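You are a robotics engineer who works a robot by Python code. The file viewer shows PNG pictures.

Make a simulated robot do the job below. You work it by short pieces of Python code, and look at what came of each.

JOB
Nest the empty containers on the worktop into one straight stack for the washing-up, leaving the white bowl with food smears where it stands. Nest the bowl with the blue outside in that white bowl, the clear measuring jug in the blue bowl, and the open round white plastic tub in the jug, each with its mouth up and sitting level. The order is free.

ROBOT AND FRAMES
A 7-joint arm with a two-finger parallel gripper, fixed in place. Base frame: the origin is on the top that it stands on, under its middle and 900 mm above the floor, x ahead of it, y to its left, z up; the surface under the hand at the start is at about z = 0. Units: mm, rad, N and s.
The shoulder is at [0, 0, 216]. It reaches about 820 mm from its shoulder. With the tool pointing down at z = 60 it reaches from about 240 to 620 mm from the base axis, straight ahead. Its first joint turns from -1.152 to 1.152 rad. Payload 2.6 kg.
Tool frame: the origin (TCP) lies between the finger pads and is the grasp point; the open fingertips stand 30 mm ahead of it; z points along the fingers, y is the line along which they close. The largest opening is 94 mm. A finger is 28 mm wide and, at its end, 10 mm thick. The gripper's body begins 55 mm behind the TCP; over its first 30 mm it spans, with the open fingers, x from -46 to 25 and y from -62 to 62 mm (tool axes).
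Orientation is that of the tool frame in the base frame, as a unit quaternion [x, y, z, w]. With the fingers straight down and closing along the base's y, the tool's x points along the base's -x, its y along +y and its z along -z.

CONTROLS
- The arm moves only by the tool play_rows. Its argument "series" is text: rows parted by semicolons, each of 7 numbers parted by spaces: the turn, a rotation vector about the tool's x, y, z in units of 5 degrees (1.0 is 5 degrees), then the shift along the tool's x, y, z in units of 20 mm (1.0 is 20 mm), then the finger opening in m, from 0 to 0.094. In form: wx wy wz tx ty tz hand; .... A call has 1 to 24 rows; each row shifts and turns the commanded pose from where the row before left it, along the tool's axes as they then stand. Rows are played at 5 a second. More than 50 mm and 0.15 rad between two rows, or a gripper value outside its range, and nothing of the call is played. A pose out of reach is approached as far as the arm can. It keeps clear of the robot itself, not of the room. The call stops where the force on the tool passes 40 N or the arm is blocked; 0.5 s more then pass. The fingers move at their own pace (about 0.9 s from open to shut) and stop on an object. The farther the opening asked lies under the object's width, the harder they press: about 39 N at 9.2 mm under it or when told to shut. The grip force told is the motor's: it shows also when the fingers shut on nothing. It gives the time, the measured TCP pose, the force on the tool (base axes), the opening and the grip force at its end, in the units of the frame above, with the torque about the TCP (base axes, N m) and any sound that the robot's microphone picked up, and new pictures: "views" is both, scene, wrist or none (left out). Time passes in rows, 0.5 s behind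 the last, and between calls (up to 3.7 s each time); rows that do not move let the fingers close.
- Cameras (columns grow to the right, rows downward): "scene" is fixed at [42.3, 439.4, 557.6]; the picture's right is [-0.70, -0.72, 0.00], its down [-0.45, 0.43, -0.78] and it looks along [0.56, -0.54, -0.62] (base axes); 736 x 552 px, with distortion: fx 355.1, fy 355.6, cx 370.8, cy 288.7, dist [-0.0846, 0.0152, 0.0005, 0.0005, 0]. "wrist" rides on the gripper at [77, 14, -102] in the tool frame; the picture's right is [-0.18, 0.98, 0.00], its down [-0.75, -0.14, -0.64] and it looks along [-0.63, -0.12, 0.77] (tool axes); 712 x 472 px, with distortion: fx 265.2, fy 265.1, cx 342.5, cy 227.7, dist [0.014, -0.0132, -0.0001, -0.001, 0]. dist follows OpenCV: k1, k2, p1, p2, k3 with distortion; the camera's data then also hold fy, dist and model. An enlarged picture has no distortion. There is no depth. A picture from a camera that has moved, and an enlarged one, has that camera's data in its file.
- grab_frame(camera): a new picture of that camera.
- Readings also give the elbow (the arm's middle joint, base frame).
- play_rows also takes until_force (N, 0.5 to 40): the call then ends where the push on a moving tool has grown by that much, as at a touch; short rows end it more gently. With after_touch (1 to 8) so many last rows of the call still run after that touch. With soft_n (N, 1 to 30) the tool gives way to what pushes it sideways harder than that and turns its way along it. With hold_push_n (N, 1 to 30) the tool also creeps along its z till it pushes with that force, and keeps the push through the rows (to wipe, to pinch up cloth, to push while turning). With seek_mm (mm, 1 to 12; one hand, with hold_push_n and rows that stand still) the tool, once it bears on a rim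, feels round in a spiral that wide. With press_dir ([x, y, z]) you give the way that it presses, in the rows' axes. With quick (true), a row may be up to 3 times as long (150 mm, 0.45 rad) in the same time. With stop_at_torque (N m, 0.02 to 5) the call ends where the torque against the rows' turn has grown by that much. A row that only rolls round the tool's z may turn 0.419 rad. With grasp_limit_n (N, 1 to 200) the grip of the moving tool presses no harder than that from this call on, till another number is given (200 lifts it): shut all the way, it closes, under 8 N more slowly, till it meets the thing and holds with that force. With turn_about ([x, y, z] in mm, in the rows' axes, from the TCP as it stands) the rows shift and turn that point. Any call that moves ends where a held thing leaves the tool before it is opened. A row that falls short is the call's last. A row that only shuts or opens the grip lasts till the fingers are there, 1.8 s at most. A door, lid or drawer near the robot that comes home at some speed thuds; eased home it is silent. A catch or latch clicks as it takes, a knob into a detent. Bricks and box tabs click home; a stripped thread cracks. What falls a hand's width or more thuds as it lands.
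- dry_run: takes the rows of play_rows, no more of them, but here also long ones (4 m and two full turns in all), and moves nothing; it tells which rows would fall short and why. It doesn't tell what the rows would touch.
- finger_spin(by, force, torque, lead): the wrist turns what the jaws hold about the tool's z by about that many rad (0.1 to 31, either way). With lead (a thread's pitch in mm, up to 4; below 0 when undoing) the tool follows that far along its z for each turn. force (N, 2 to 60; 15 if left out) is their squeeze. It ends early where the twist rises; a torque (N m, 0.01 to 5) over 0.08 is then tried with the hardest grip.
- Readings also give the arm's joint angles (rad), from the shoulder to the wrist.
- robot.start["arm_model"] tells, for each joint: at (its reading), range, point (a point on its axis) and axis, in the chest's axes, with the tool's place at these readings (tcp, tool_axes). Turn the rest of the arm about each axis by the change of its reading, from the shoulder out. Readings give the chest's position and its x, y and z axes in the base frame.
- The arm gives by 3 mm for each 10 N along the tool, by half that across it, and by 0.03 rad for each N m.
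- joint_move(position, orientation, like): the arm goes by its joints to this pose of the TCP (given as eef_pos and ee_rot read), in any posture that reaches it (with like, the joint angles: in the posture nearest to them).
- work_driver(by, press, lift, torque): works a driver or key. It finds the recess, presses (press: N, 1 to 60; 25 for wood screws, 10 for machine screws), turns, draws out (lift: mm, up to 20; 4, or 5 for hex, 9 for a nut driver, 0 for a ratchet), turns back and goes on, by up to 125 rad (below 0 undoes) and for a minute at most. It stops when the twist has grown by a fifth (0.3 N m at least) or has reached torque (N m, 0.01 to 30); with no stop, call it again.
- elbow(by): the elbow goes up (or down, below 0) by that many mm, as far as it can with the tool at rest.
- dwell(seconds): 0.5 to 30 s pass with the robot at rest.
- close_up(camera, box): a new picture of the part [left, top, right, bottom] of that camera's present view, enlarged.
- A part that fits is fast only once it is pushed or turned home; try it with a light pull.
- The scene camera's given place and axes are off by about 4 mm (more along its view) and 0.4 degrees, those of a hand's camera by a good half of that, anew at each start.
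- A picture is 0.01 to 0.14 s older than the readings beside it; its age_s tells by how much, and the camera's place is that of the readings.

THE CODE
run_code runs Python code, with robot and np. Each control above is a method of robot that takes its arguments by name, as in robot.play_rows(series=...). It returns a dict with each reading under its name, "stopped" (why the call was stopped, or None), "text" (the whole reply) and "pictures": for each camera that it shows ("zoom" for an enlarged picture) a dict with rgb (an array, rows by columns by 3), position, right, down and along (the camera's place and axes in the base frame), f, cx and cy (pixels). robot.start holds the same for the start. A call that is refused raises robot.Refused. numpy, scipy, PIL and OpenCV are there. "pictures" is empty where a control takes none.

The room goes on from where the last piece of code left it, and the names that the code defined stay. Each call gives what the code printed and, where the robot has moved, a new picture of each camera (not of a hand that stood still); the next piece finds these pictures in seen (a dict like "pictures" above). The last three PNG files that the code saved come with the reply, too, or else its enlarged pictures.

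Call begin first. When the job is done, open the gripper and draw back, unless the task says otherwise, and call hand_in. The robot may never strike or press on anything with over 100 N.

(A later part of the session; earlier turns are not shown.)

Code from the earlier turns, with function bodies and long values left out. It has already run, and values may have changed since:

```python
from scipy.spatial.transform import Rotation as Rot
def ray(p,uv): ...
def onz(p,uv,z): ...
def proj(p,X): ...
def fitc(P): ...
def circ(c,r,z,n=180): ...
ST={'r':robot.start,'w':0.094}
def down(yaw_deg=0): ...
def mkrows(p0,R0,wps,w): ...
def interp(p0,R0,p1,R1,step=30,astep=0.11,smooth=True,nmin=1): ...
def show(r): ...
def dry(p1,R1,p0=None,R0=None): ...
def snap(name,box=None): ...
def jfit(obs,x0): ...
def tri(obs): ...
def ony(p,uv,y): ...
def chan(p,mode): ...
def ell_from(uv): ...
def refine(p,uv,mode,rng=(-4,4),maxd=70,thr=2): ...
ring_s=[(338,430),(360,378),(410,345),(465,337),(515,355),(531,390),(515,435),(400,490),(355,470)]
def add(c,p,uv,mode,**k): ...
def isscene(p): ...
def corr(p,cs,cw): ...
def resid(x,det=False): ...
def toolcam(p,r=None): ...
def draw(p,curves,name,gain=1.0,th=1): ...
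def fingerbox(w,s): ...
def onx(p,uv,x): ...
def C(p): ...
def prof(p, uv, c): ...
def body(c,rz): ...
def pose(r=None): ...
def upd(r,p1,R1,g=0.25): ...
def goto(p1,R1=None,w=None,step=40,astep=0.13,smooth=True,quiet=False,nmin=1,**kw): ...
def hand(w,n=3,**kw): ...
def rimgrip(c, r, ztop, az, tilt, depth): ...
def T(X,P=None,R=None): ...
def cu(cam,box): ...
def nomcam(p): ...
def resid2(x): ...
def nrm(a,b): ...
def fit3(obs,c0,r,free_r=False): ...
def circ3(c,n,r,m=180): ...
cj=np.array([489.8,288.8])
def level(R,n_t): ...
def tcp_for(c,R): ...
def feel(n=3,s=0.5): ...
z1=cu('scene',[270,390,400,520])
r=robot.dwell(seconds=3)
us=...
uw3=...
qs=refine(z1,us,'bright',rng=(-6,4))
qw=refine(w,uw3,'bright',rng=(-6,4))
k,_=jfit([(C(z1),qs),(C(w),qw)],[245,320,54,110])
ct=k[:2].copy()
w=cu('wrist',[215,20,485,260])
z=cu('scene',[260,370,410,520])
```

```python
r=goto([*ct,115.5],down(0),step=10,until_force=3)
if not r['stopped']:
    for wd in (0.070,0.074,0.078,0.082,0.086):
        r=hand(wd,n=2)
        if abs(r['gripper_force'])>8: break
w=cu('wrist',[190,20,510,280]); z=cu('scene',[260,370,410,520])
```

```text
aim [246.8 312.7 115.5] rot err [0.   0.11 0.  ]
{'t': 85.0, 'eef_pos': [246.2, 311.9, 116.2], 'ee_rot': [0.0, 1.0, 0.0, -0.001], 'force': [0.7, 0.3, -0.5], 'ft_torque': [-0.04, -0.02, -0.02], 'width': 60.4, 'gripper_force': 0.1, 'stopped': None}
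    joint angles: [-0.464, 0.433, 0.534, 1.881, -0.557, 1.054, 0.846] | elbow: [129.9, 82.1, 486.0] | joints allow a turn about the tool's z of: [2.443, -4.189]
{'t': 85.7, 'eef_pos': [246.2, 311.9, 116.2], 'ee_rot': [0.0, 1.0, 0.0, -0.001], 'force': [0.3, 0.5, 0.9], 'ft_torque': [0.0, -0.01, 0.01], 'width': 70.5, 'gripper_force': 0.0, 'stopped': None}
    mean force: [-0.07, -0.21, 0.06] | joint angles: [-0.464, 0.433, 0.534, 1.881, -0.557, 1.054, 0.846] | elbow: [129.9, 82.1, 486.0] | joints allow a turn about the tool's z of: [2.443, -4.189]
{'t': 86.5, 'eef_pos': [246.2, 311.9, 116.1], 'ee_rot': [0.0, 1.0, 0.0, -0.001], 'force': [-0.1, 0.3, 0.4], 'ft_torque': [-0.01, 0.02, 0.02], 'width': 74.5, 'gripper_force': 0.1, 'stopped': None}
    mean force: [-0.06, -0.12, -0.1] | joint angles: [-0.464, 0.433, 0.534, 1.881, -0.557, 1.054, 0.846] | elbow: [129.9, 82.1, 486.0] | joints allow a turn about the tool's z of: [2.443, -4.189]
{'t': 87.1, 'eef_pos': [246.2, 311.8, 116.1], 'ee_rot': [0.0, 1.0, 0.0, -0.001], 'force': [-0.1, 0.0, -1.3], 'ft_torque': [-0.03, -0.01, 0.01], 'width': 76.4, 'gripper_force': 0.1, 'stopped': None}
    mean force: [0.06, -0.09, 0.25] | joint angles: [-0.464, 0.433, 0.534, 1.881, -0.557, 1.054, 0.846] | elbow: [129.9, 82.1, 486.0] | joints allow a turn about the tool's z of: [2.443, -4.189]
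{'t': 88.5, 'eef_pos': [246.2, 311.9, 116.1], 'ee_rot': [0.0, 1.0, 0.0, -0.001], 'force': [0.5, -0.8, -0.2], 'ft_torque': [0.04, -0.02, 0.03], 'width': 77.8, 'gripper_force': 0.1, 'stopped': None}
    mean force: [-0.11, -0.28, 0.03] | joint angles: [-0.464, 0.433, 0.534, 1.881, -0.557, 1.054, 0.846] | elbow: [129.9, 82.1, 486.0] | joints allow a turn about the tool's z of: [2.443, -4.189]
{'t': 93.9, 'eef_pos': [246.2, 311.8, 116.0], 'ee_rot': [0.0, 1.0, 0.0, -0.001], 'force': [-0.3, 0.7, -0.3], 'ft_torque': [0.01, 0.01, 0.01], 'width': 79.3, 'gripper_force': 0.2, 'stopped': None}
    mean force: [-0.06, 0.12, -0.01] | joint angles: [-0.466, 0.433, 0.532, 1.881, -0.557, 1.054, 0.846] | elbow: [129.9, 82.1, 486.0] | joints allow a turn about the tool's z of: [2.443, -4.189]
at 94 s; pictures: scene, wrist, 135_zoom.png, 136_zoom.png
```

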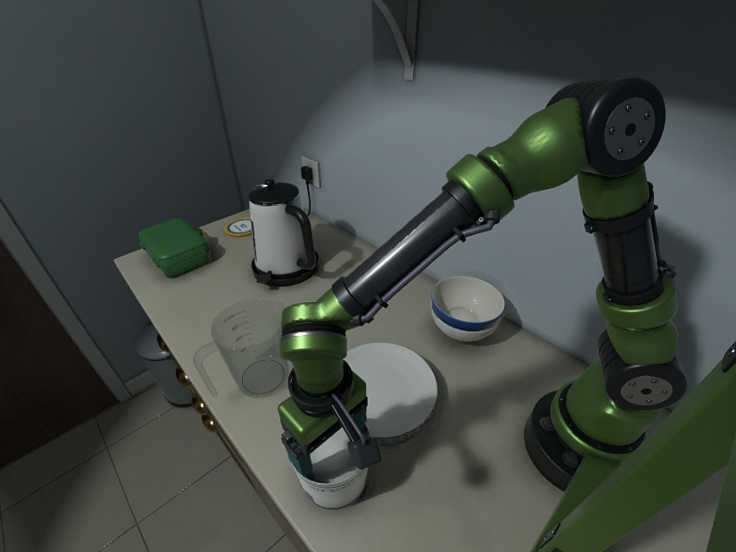

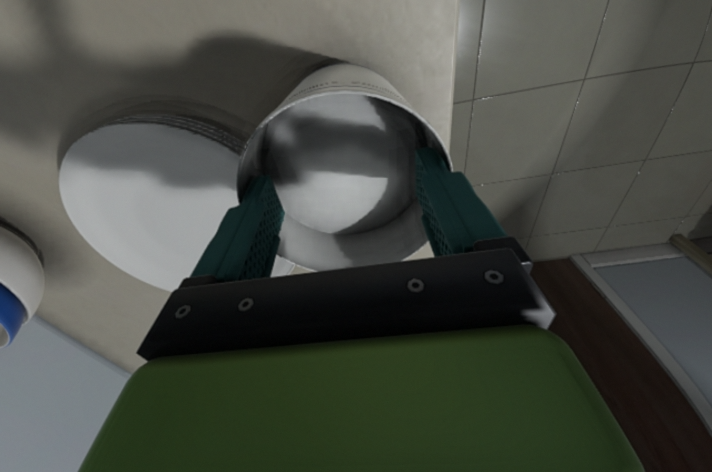

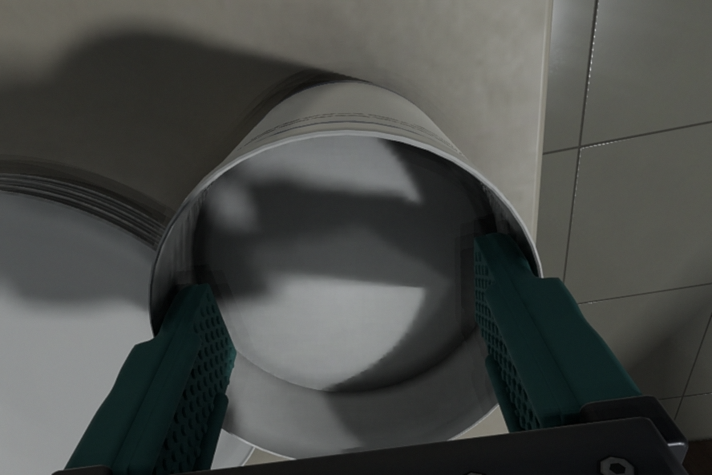

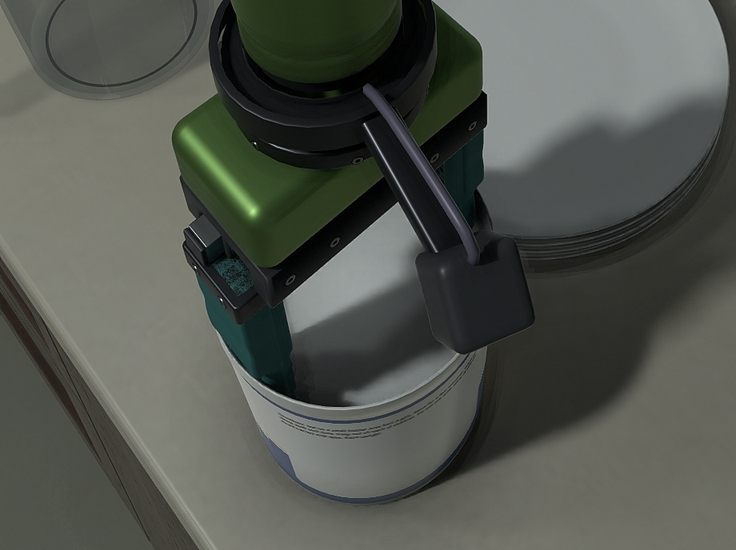

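```python
hand(0.0825,n=2)
P,R=pose()
goto(P+[0,0,15],down(0),step=4)
feel(3,1.0)
w2=cu('wrist',[190,20,510,280]); z=cu('scene',[260,370,410,520])
```

```text
{'t': 96.7, 'eef_pos': [246.2, 311.8, 116.0], 'ee_rot': [0.0, 1.0, 0.0, -0.001], 'force': [0.1, 0.4, -0.5], 'ft_torque': [0.03, -0.04, -0.02], 'width': 78.6, 'gripper_force': 0.1, 'stopped': None}
    mean force: [0.08, -0.16, 0.0] | joint angles: [-0.466, 0.433, 0.532, 1.88, -0.559, 1.054, 0.846] | elbow: [129.9, 82.1, 486.0] | joints allow a turn about the tool's z of: [2.443, -4.189]
aim [246.3 312.  131. ] rot err [0.   0.11 0.  ]
{'t': 98.1, 'eef_pos': [246.3, 311.8, 130.1], 'ee_rot': [0.0, 1.0, 0.0, -0.001], 'force': [0.3, -0.4, -0.5], 'ft_torque': [0.0, -0.01, 0.02], 'width': 78.3, 'gripper_force': 0.0, 'stopped': None}
    joint angles: [-0.457, 0.405, 0.541, 1.862, -0.55, 1.105, 0.813] | elbow: [124.0, 78.4, 492.2] | joints allow a turn about the tool's z of: [2.443, -4.189]
  pos [246.2, 311.7, 130.0] F [ 0.01 -0.05 -0.47] T [ 0.     0.017 -0.017] w 78.3 0.0
at 101 s; pictures: scene, wrist, 143_zoom.png, 144_zoom.png
```

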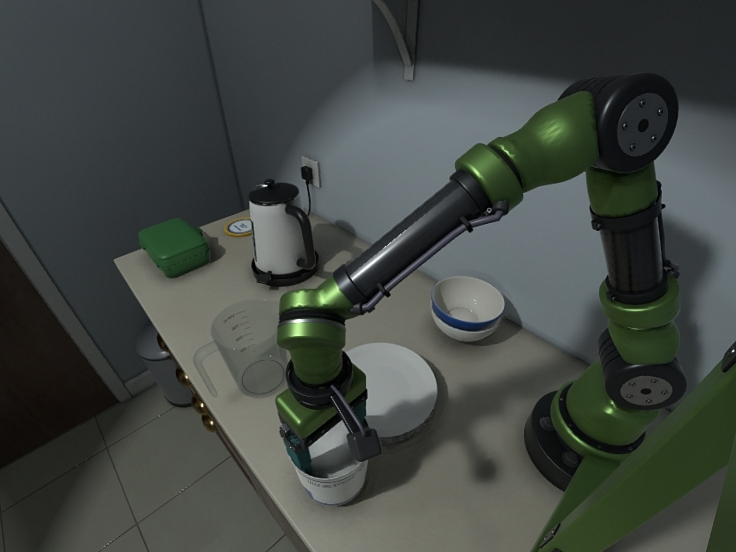

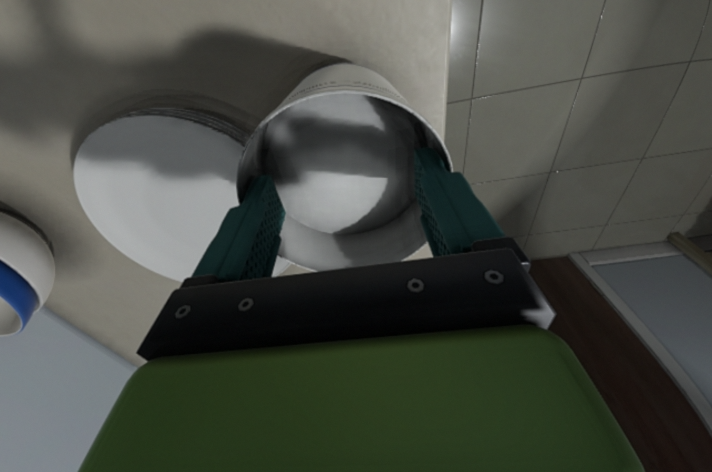

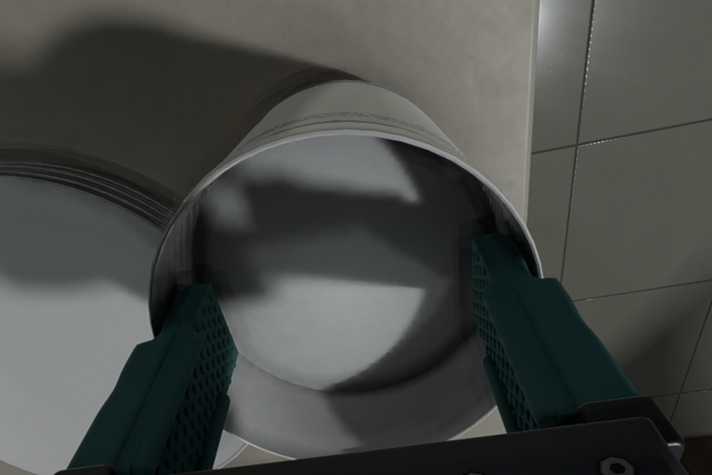

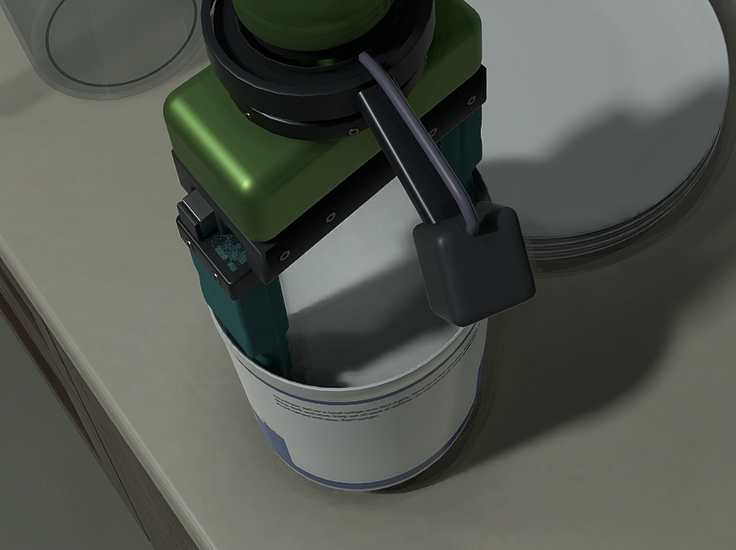

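```python
P,R=pose()
goto([P[0],P[1],295],down(0),step=30,quiet=True)
zj=cu('scene',[180,285,320,405])
q=refine(zj,ring_s,'dark',maxd=35); print('jug ring now',fitc(onz(C(zj),q,3.1)))
print(dry([*cj,290],down(0)))
goto([*cj,290],down(0),step=25)
feel(2)
w=cu('wrist',[190,20,510,280]); z=cu('scene',[150,200,350,410])
```

```text
jug ring now (array([489.62707945, 288.94884975]), np.float64(39.97021107536741), np.float64(0.045110587902036196))
would fall short: row 1 (row 1: the arm is stretched; short by 12.0 mm and 0.0 rad; no clear posture reaches the last pose from here; it does with the tool turned by [0.367, -0.367, 0.0] rad about the base axes)
aim [489.8 288.8 290. ] rot err [ 0.34 -0.11  0.57]
{'t': 106.6, 'eef_pos': [477.7, 293.5, 290.1], 'ee_rot': [-0.005, 1.0, 0.003, 0.001], 'force': [0.3, -0.4, -0.6], 'ft_torque': [0.03, 0.01, -0.03], 'width': 78.3, 'gripper_force': 0.1, 'stopped': None}
    joint angles: [-0.538, 1.061, 0.185, 0.108, -1.225, 2.587, -0.501] | elbow: [240.2, 151.9, 344.4] | out of reach, approached as far as the arm can: row 14 (row 14: the arm is stretched; short by 10.0 mm and 0.0 rad) | joints allow a turn about the tool's z of: [3.491, -2.618]
  pos [477.7, 293.4, 290.1] F [ 0.22  0.16 -0.33] T [0.01 0.02 0.01] w 78.3 0.1
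at 108 s; pictures: scene, wrist, 147_zoom.png, 152_zoom.png, 153_zoom.png
```

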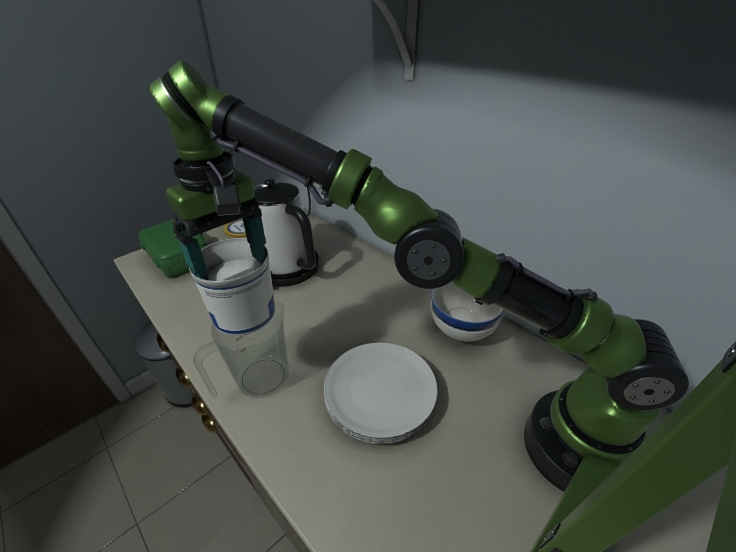

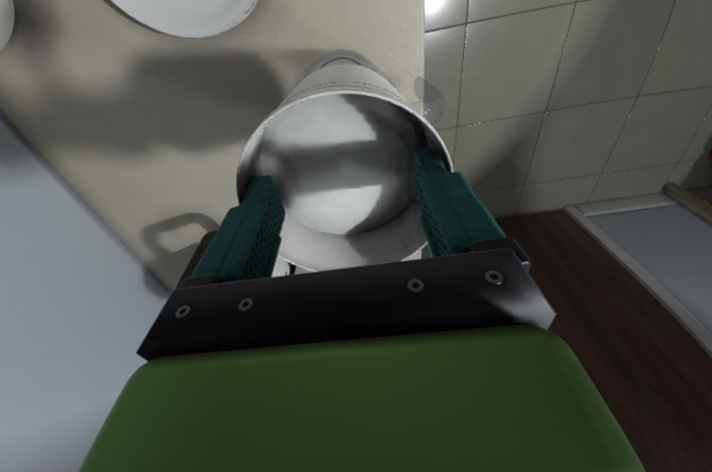

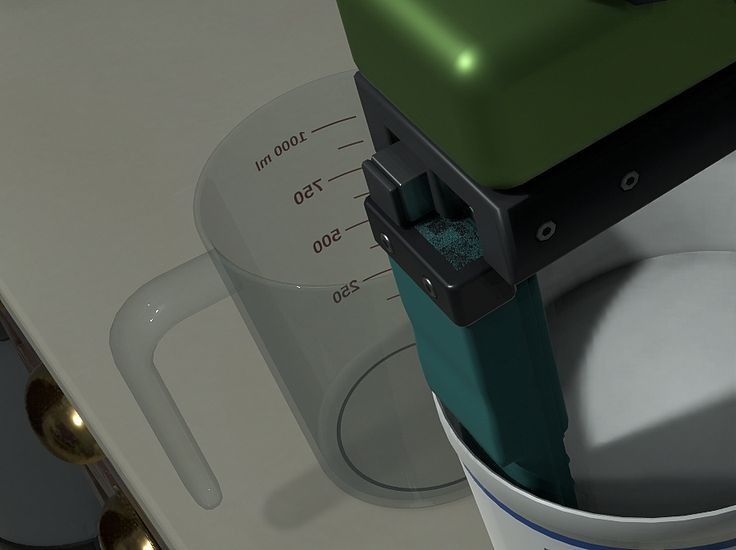

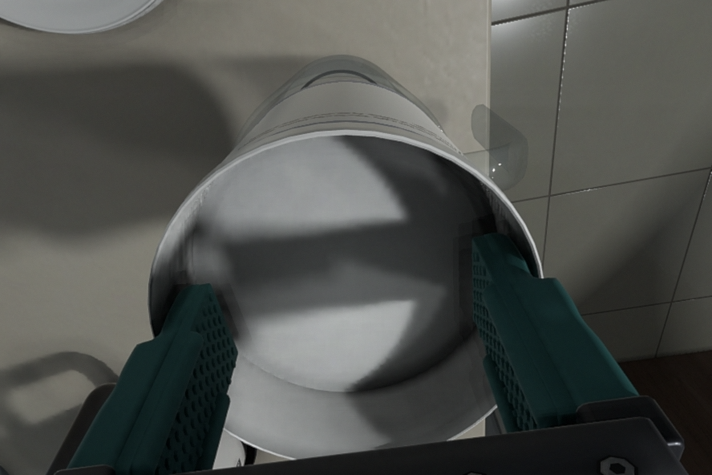

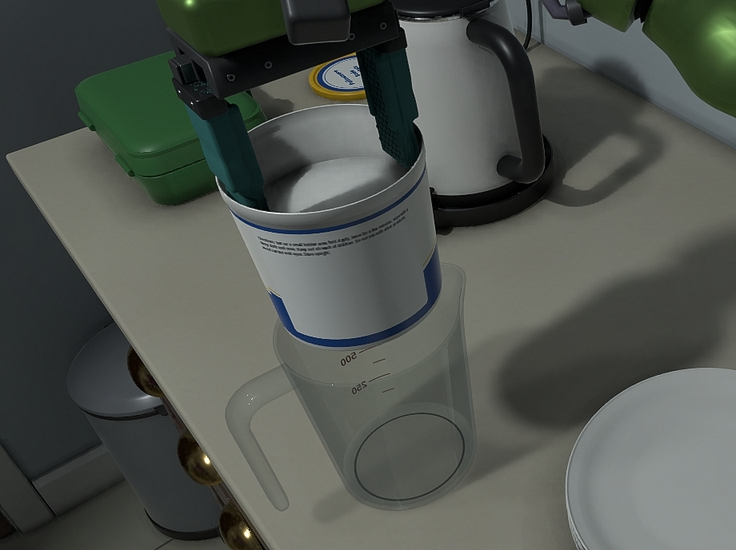

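```python
u=np.r_[cj/np.linalg.norm(cj),0]
def Rt(a): return Rot.from_rotvec(np.radians(a)*np.cross(u,[0,0,1]))*down(0)
print(Rt(5).apply([0,0,1]))
B_t=np.array([0,0,116.])
def tubpose(zb,a,off=(0,0)): R=Rt(a); return np.r_[cj+off,zb]-R.apply(B_t),R
P,R=pose()
goto(P-35*u+[0,0,4],Rt(3),step=12)
for zb,a in [(170,5),(170,4),(150,3),(140,2),(130,1),(130,0),(120,0),(100,0)]:
    print(zb,a,dry(*tubpose(zb,a))[:90])
```

```text
[ 0.07507677  0.0442674  -0.9961947 ]
aim [447.6 275.7 294.1] rot err [-0.03  0.06  0.  ]
{'t': 109.5, 'eef_pos': [446.6, 276.1, 293.3], 'ee_rot': [0.0, 1.0, 0.013, 0.022], 'force': [0.9, 0.1, 0.2], 'ft_torque': [0.0, 0.01, 0.03], 'width': 78.3, 'gripper_force': 0.1, 'stopped': None}
    joint angles: [-0.363, 0.661, 0.401, 0.878, -0.881, 1.941, 0.04] | elbow: [192.5, 85.9, 442.3] | joints allow a turn about the tool's z of: [3.142, -3.142]
170 5 every row is in reach
170 4 every row is in reach
150 3 every row is in reach
140 2 every row is in reach
130 1 every row is in reach
130 0 every row is in reach
120 0 every row is in reach
100 0 every row is in reach
at 109 s; pictures: scene, wrist
```

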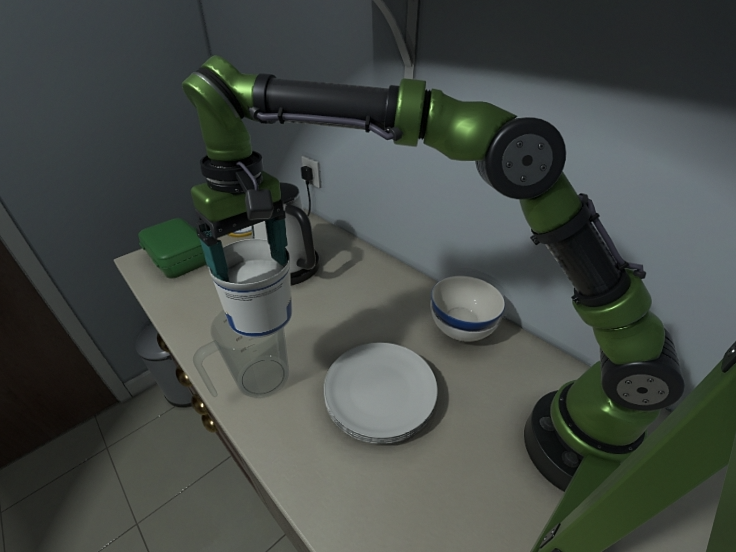

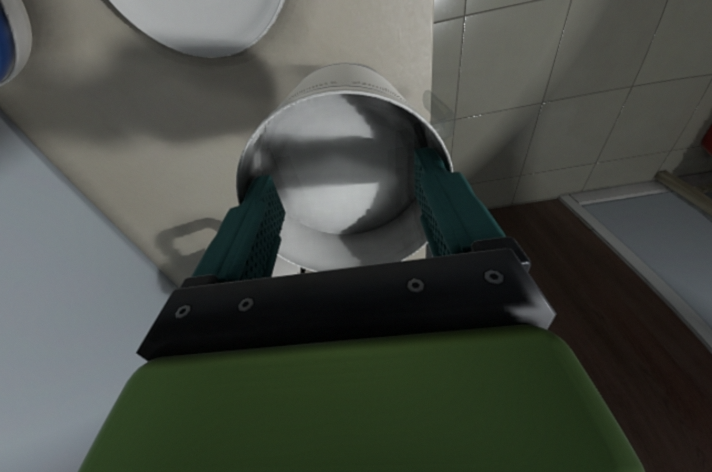

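```python
goto(*tubpose(176,5),step=12,quiet=True)
goto(*tubpose(163,4.5),step=8)
def tubmodel(P=None,R=None): return [T(circ((0,0),54,5),P,R),T(circ((0,0),48,116),P,R)]
w=cu('wrist',[240,20,460,200]); z=cu('scene',[175,235,325,405])
draw(C(w),tubmodel()+[circ(cj,59.2,148.3),circ(cj,40,3)],'o1.png',1.4); draw(C(z),tubmodel()+[circ(cj,59.2,148.3),circ(cj,40,3)],'o2.png',1.4)
```

```text
aim [482.  284.2 278.6] rot err [ 0.14 -0.24 -0.46]
{'t': 111.7, 'eef_pos': [480.7, 283.0, 278.7], 'ee_rot': [0.004, 0.999, 0.021, 0.036], 'force': [-0.4, 0.1, 0.0], 'ft_torque': [-0.01, 0.02, -0.02], 'width': 78.3, 'gripper_force': 0.0, 'stopped': None}
    joint angles: [-0.394, 0.791, 0.374, 0.698, -0.913, 1.958, -0.002] | elbow: [216.4, 101.7, 414.9] | joints allow a turn about the tool's z of: [3.142, -2.967]
at 112 s; pictures: scene, wrist, o1.png, o2.png
```

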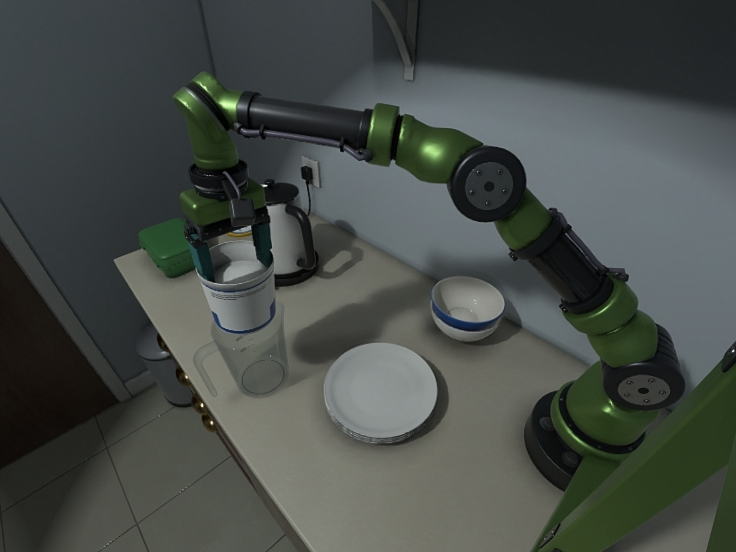

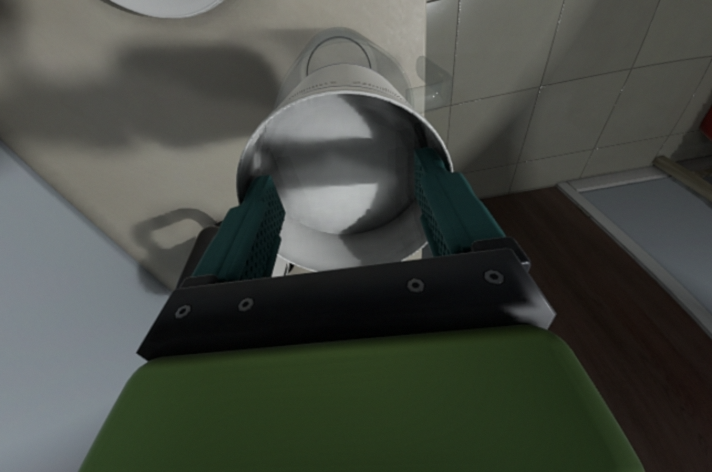

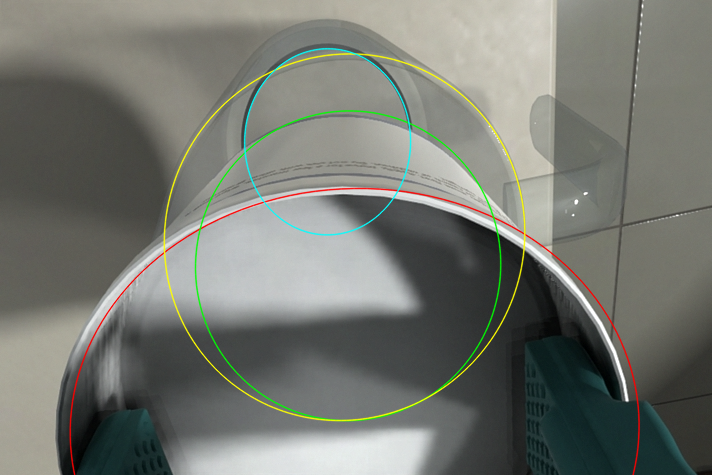

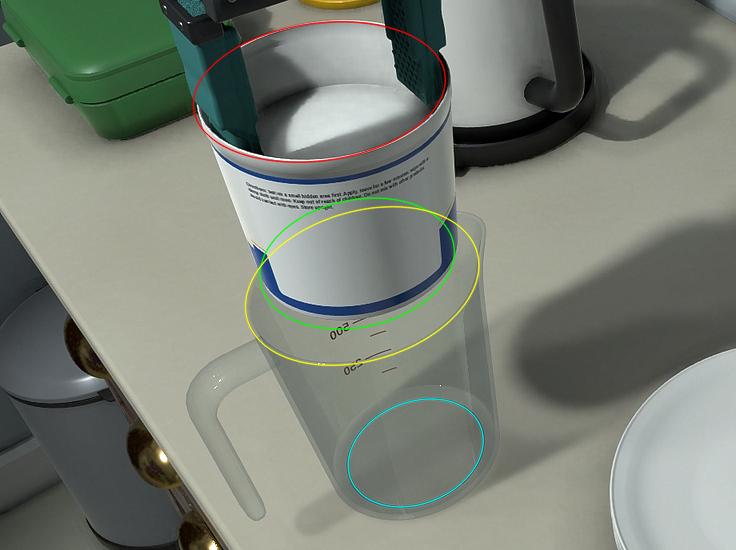

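```python
off=np.array([0.5,1.0])
for zb,a in [(145,3.5),(130,2.2),(112,0.8),(95,0),(70,0)]:
    r=goto(*tubpose(zb,a,off),step=8,until_force=2.5,quiet=True)
    if r['stopped']: break
show(r); feel(2)
w=cu('wrist',[200,20,490,270]); z=cu('scene',[180,275,320,405])
draw(C(w),tubmodel()[:1]+[circ(cj,59.2,148.3),circ(cj,40,3)],'o1.png',1.4); draw(C(z),tubmodel()+[circ(cj,59.2,148.3),circ(cj,40,3)],'o2.png',1.4)
```

```text
{'t': 118.2, 'eef_pos': [490.0, 289.0, 185.5], 'ee_rot': [0.0, 1.0, -0.002, -0.002], 'force': [0.2, -0.5, -1.2], 'ft_torque': [0.01, -0.01, -0.01], 'width': 78.3, 'gripper_force': 0.1, 'stopped': None}
    joint angles: [-0.389, 0.913, 0.374, 0.78, -0.857, 1.799, 0.087] | elbow: [239.7, 108.1, 384.6] | joints allow a turn about the tool's z of: [3.142, -3.142]
  pos [490.1, 288.9, 185.7] F [-0.12  0.17 -0.07] T [-0.015  0.005  0.005] w 78.3 0.0
at 119 s; pictures: scene, wrist, o1.png, o2.png
```

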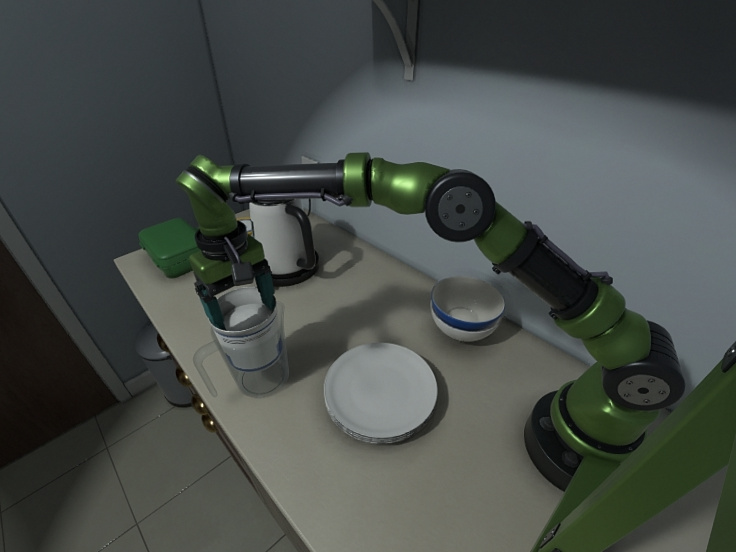

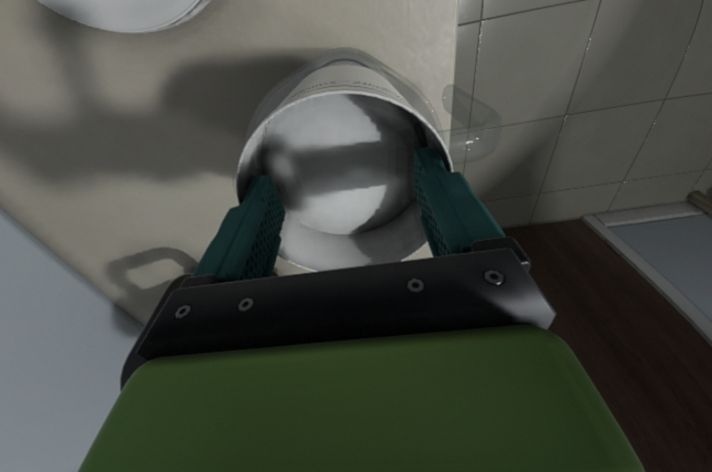

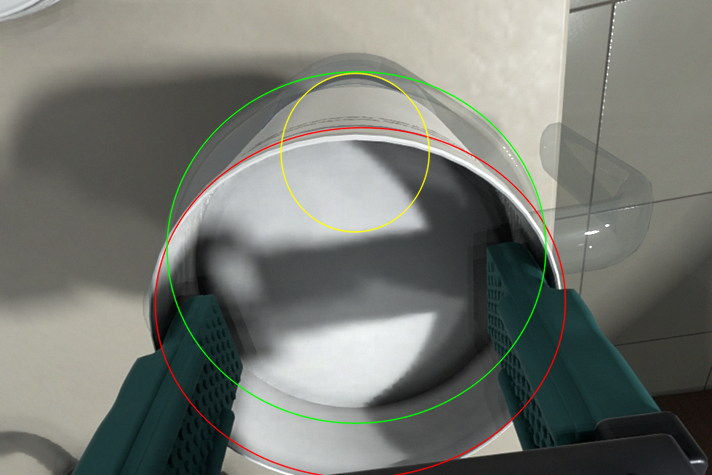

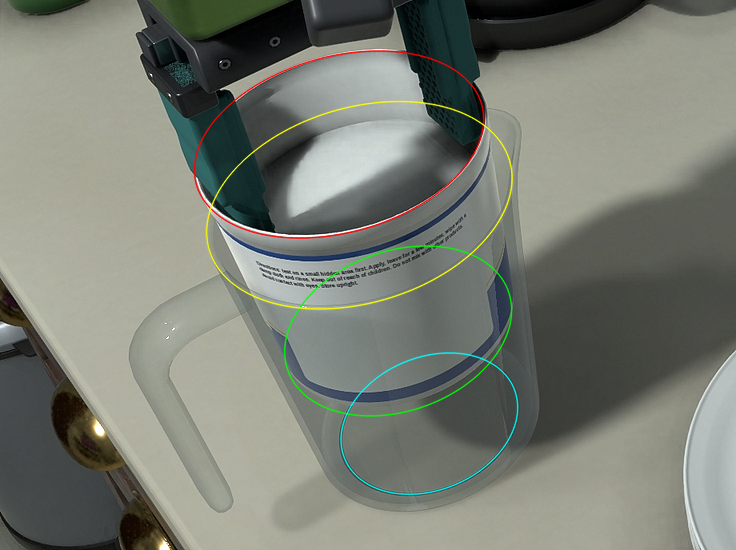

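```python
r=goto(*tubpose(45,0,off),step=5,until_force=2.5,quiet=True)
if not r['stopped']:
    r=goto(*tubpose(-2,0,off),step=2,smooth=False,until_force=2.5)
feel(3)
w=cu('wrist',[180,20,510,280]); z=cu('scene',[180,275,320,405])
```

```text
aim [490.3 289.8 114. ] rot err [-0.11  0.23  0.  ]
{'t': 123.5, 'eef_pos': [490.6, 289.9, 146.0], 'ee_rot': [0.0, 1.0, -0.001, -0.002], 'force': [-0.4, -0.3, 0.0], 'ft_torque': [0.03, 0.0, 0.04], 'width': 78.3, 'gripper_force': 0.0, 'stopped': "stopped in row 10: the force on the tool changed by as much as was asked; the commanded pose now lies on the row's line, as far along as the tool got"}
    joint angles: [-0.346, 0.941, 0.443, 0.88, -0.859, 1.656, 0.188] | elbow: [244.7, 100.6, 379.6] | joints allow a turn about the tool's z of: [2.967, -3.316] | stopped in row 10: the force on the tool changed by as much as was asked; the commanded pose now lies on the row's line, as far along as the tool got
  pos [490.5, 290.0, 146.0] F [-0.03 -0.33  0.34] T [ 0.01  -0.007  0.01 ] w 78.3 0.1
at 125 s; pictures: scene, wrist, 185_zoom.png, 186_zoom.png
```

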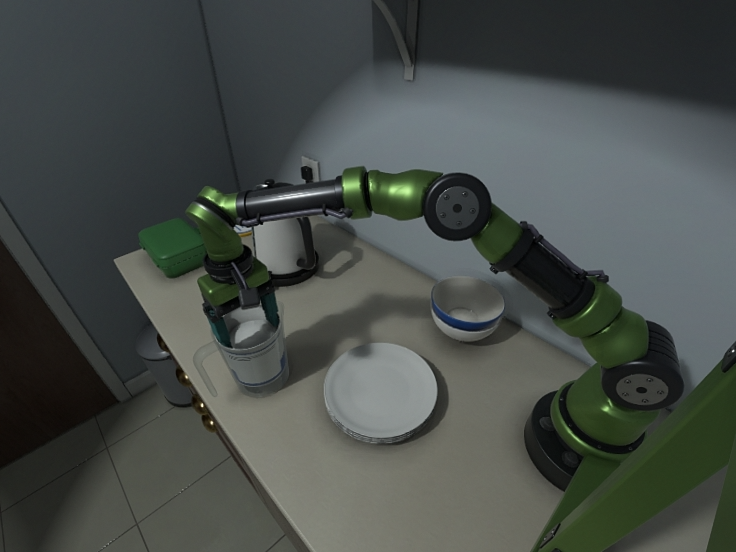

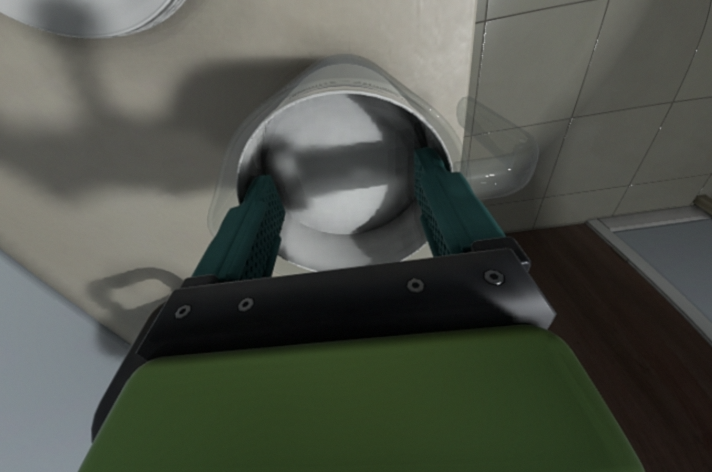

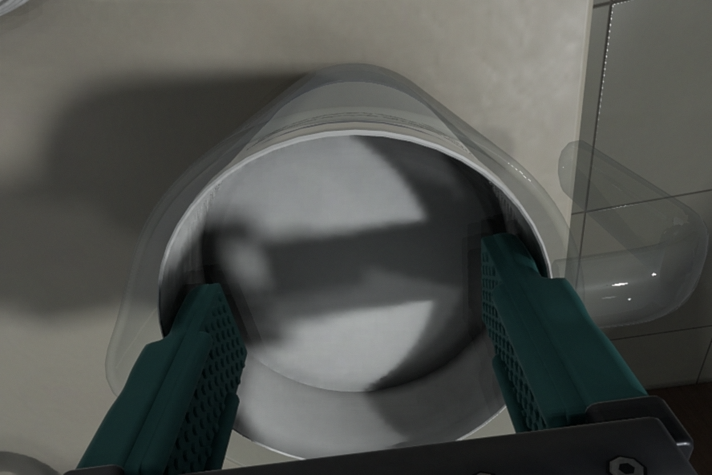

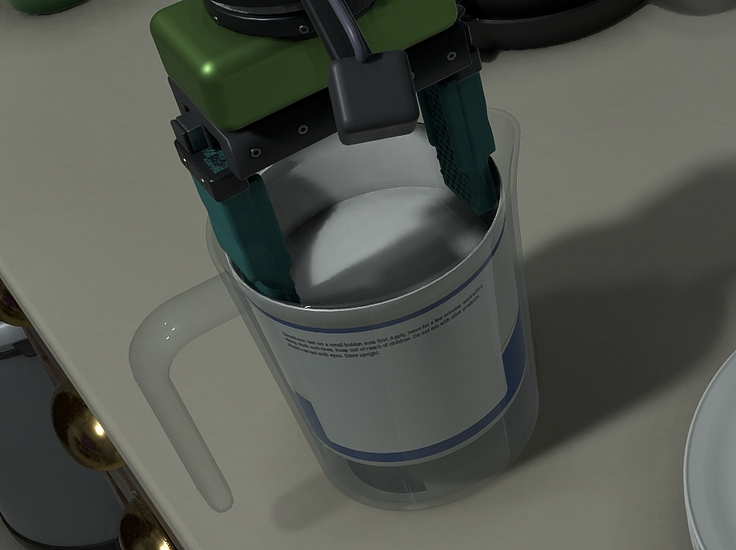

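```python
P,R=pose()
goto(P+[0,0,-1.0],R,quiet=True); feel(6)
z=cu('scene',[200,310,270,375]); w=cu('wrist',[400,120,520,220])
```

```text
pos [491.0, 289.0, 145.2] F [ 0.06 -0.42 -0.37] T [0.012 0.013 0.008] w 78.3 0.0
at 128 s; pictures: scene, wrist, 195_zoom.png, 196_zoom.png
```

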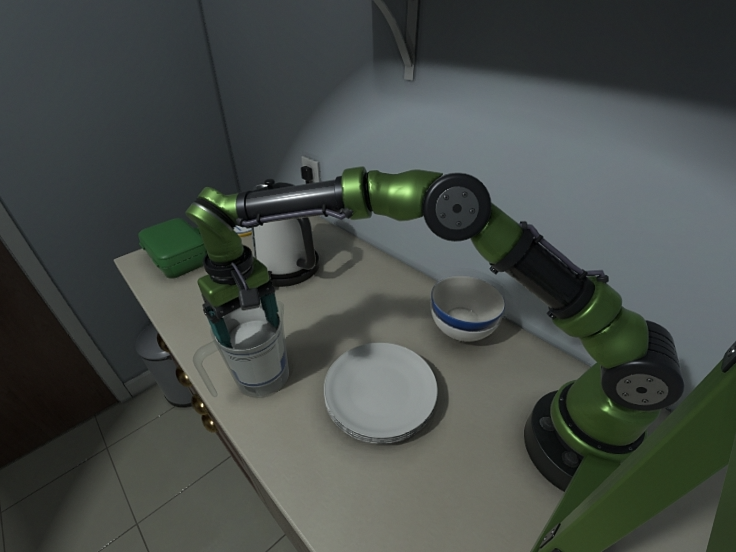

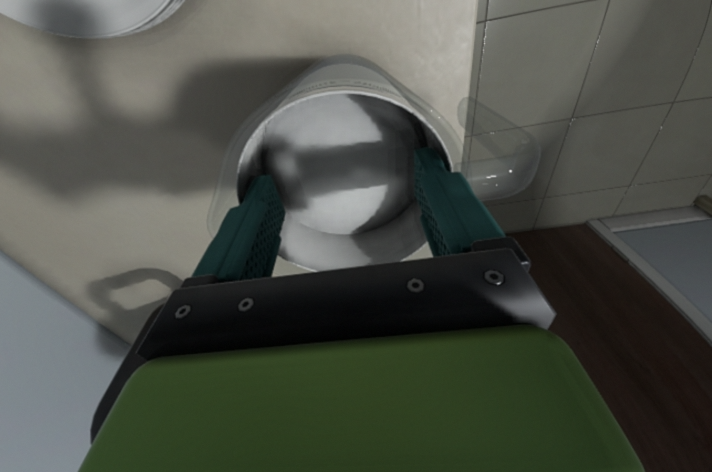

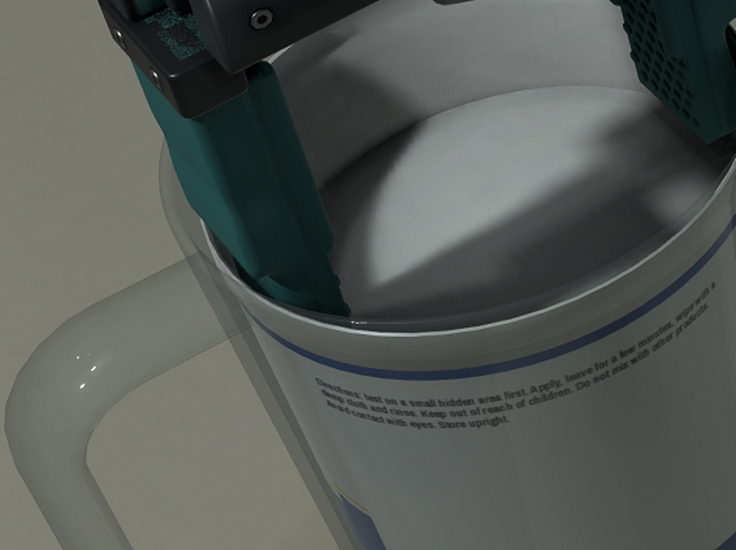

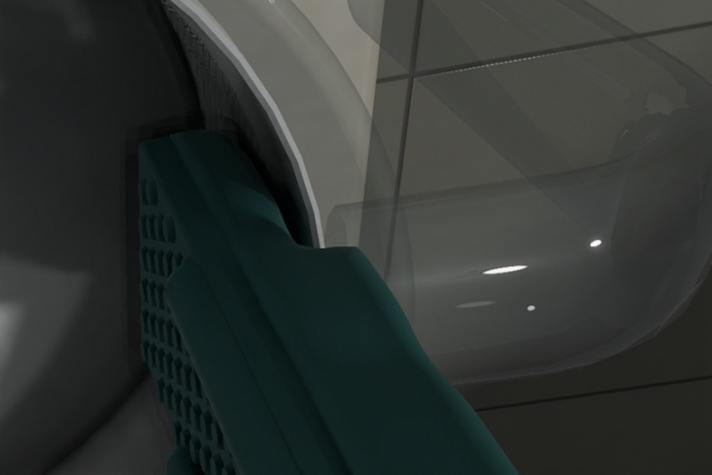

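```python
P,R=pose()
goto(P+[0,-1.0,0],R,quiet=True); feel(2)
P,R=pose()
r=goto([P[0],P[1],114],R,step=1.5,smooth=False,until_force=2.5)
feel(5)
w=cu('wrist',[180,20,510,280]); z=cu('scene',[180,275,320,405])
```

```text
pos [490.2, 288.4, 145.0] F [-0.06  0.4  -0.3 ] T [ 0.03   0.015 -0.01 ] w 78.3 0.0
aim [490.5 288.8 114. ] rot err [ 0.34 -0.11 -0.  ]
{'t': 131.5, 'eef_pos': [490.6, 288.6, 138.2], 'ee_rot': [0.0, 1.0, 0.002, -0.001], 'force': [0.5, 0.4, -0.8], 'ft_torque': [0.01, -0.03, -0.01], 'width': 78.3, 'gripper_force': 0.0, 'stopped': "stopped in row 6: the force on the tool changed by as much as was asked; the commanded pose now lies on the row's line, as far along as the tool got"}
    joint angles: [-0.337, 0.942, 0.445, 0.901, -0.848, 1.628, 0.202] | elbow: [248.3, 101.7, 378.3] | joints allow a turn about the tool's z of: [2.967, -3.316] | stopped in row 6: the force on the tool changed by as much as was asked; the commanded pose now lies on the row's line, as far along as the tool got
  pos [490.6, 288.7, 138.3] F [ 0.09 -0.17 -0.52] T [ 0.018  0.002 -0.02 ] w 78.3 0.0
at 134 s; pictures: scene, wrist, 207_zoom.png, 208_zoom.png
```

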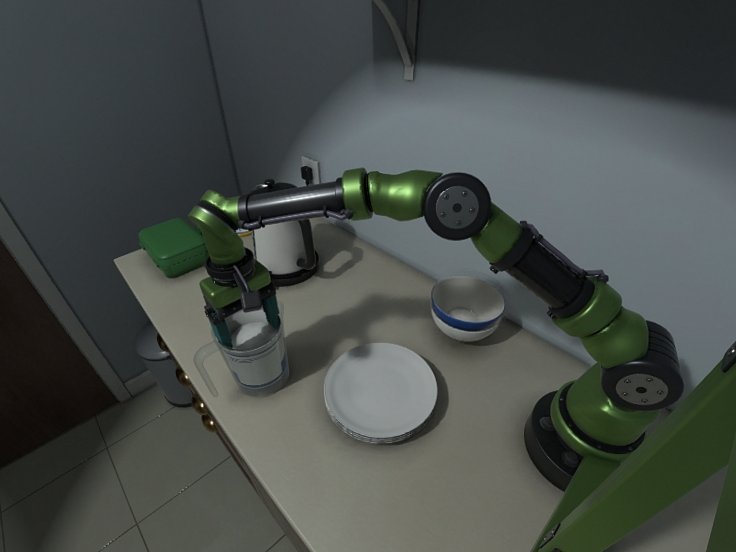

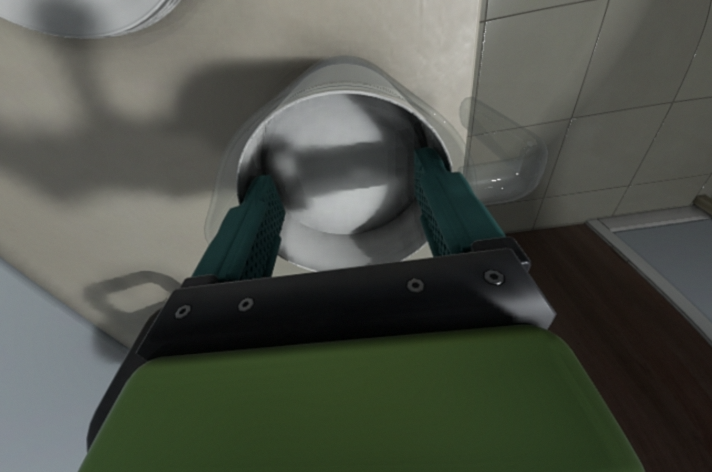

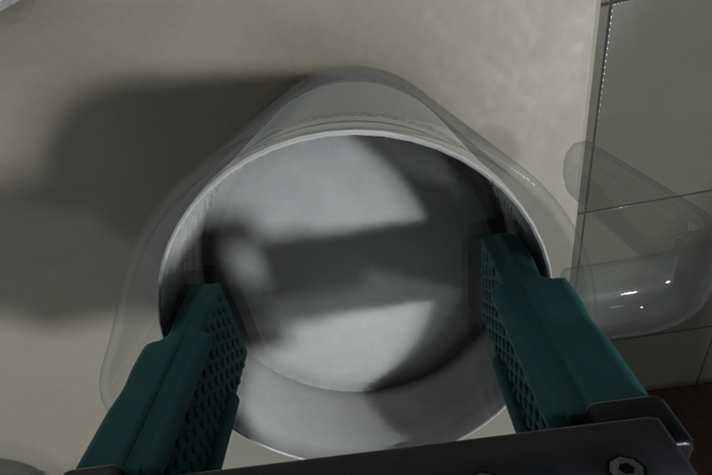

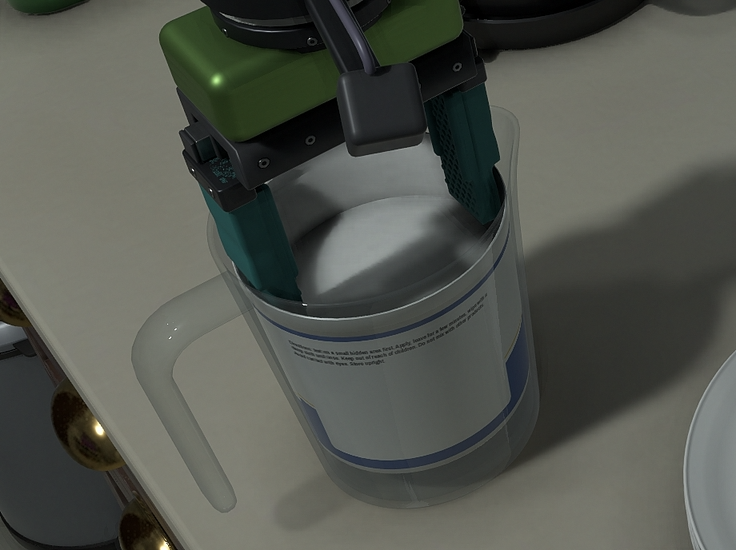

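```python
for i in range(10):
    P,R=pose(); goto(P+[0,0,-1.5],R,quiet=True,nmin=2); F,Tq=feel(2)
    if F[2]>1.5: break
feel(5)
z=cu('scene',[180,275,320,405])
```

```text
pos [490.7, 288.6, 137.7] F [ 0.34 -0.57  1.07] T [ 0.04  -0.02  -0.015] w 78.3 0.0
  pos [490.2, 289.1, 139.8] F [ 0.39 -0.75  3.26] T [ 0.06  0.01 -0.01] w 78.3 0.1
  pos [490.2, 289.2, 139.7] F [ 0.11 -0.65  3.15] T [ 0.06  -0.002 -0.018] w 78.3 0.1
at 140 s; pictures: scene, wrist, 221_zoom.png
```

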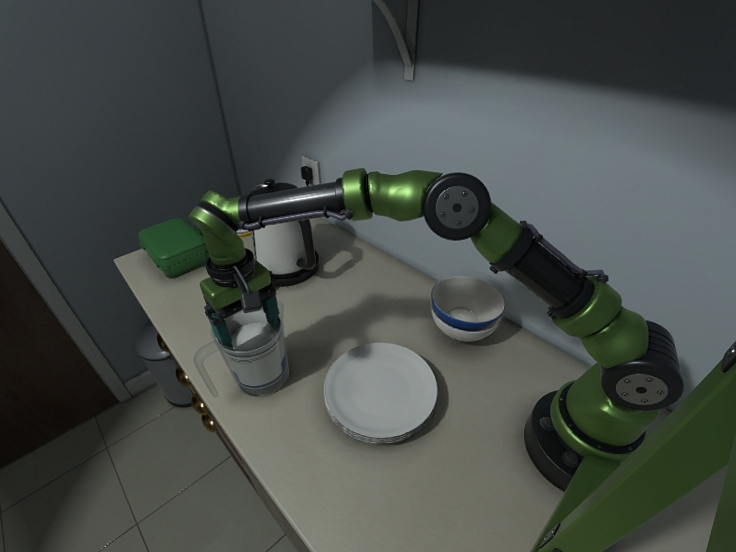

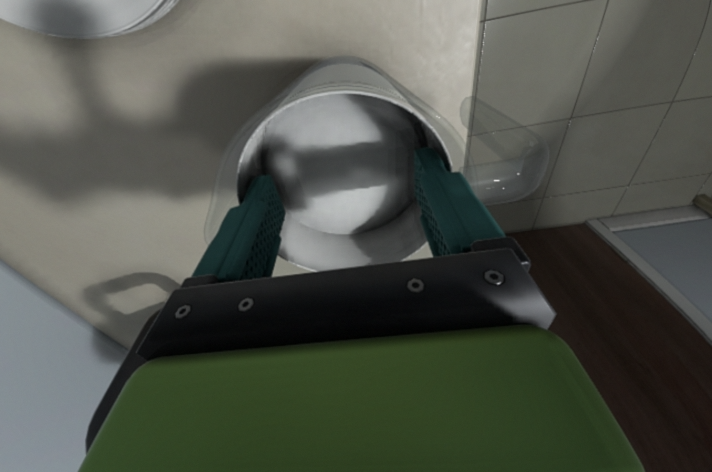

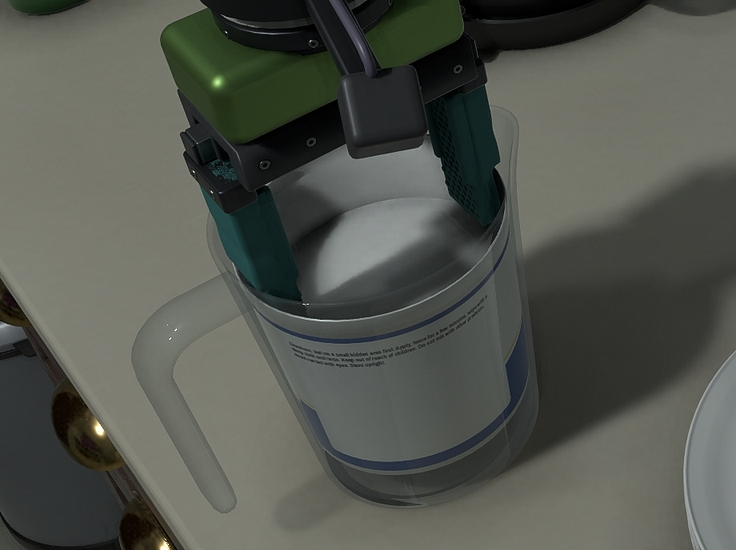

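```python
P,R=pose(); goto(P+[0,0,1.0],R,quiet=True); feel(2)
hand(0.075,n=2); z0=cu('scene',[180,275,320,405])
hand(0.062,n=2); feel(2)
z=cu('scene',[180,275,320,405])
```

```text
pos [489.8, 289.0, 139.6] F [ 0.   -0.15  2.61] T [ 0.09  -0.065 -0.01 ] w 78.3 0.1
{'t': 141.6, 'eef_pos': [490.4, 289.0, 137.7], 'ee_rot': [0.001, 1.0, 0.003, -0.001], 'force': [0.4, -1.1, 1.4], 'ft_torque': [0.01, 0.0, 0.0], 'width': 75.0, 'gripper_force': 0.0, 'stopped': None}
    mean force: [0.01, -0.01, 1.83] | joint angles: [-0.335, 0.942, 0.447, 0.908, -0.843, 1.618, 0.208] | elbow: [246.2, 98.9, 376.0] | joints allow a turn about the tool's z of: [2.967, -3.316]
{'t': 142.6, 'eef_pos': [490.2, 289.1, 137.4], 'ee_rot': [0.001, 1.0, 0.0, 0.002], 'force': [0.5, 0.2, -0.2], 'ft_torque': [0.04, 0.02, 0.02], 'width': 61.5, 'gripper_force': 0.0, 'stopped': None}
    mean force: [-0.29, 0.34, 0.5] | joint angles: [-0.339, 0.939, 0.445, 0.911, -0.846, 1.614, 0.215] | elbow: [245.0, 98.1, 380.5] | joints allow a turn about the tool's z of: [2.967, -3.316]
  pos [490.2, 289.1, 137.5] F [-0.25 -0.06  0.14] T [-0.005 -0.005 -0.015] w 61.5 0.1
at 144 s; pictures: scene, wrist, 227_zoom.png, 231_zoom.png
```

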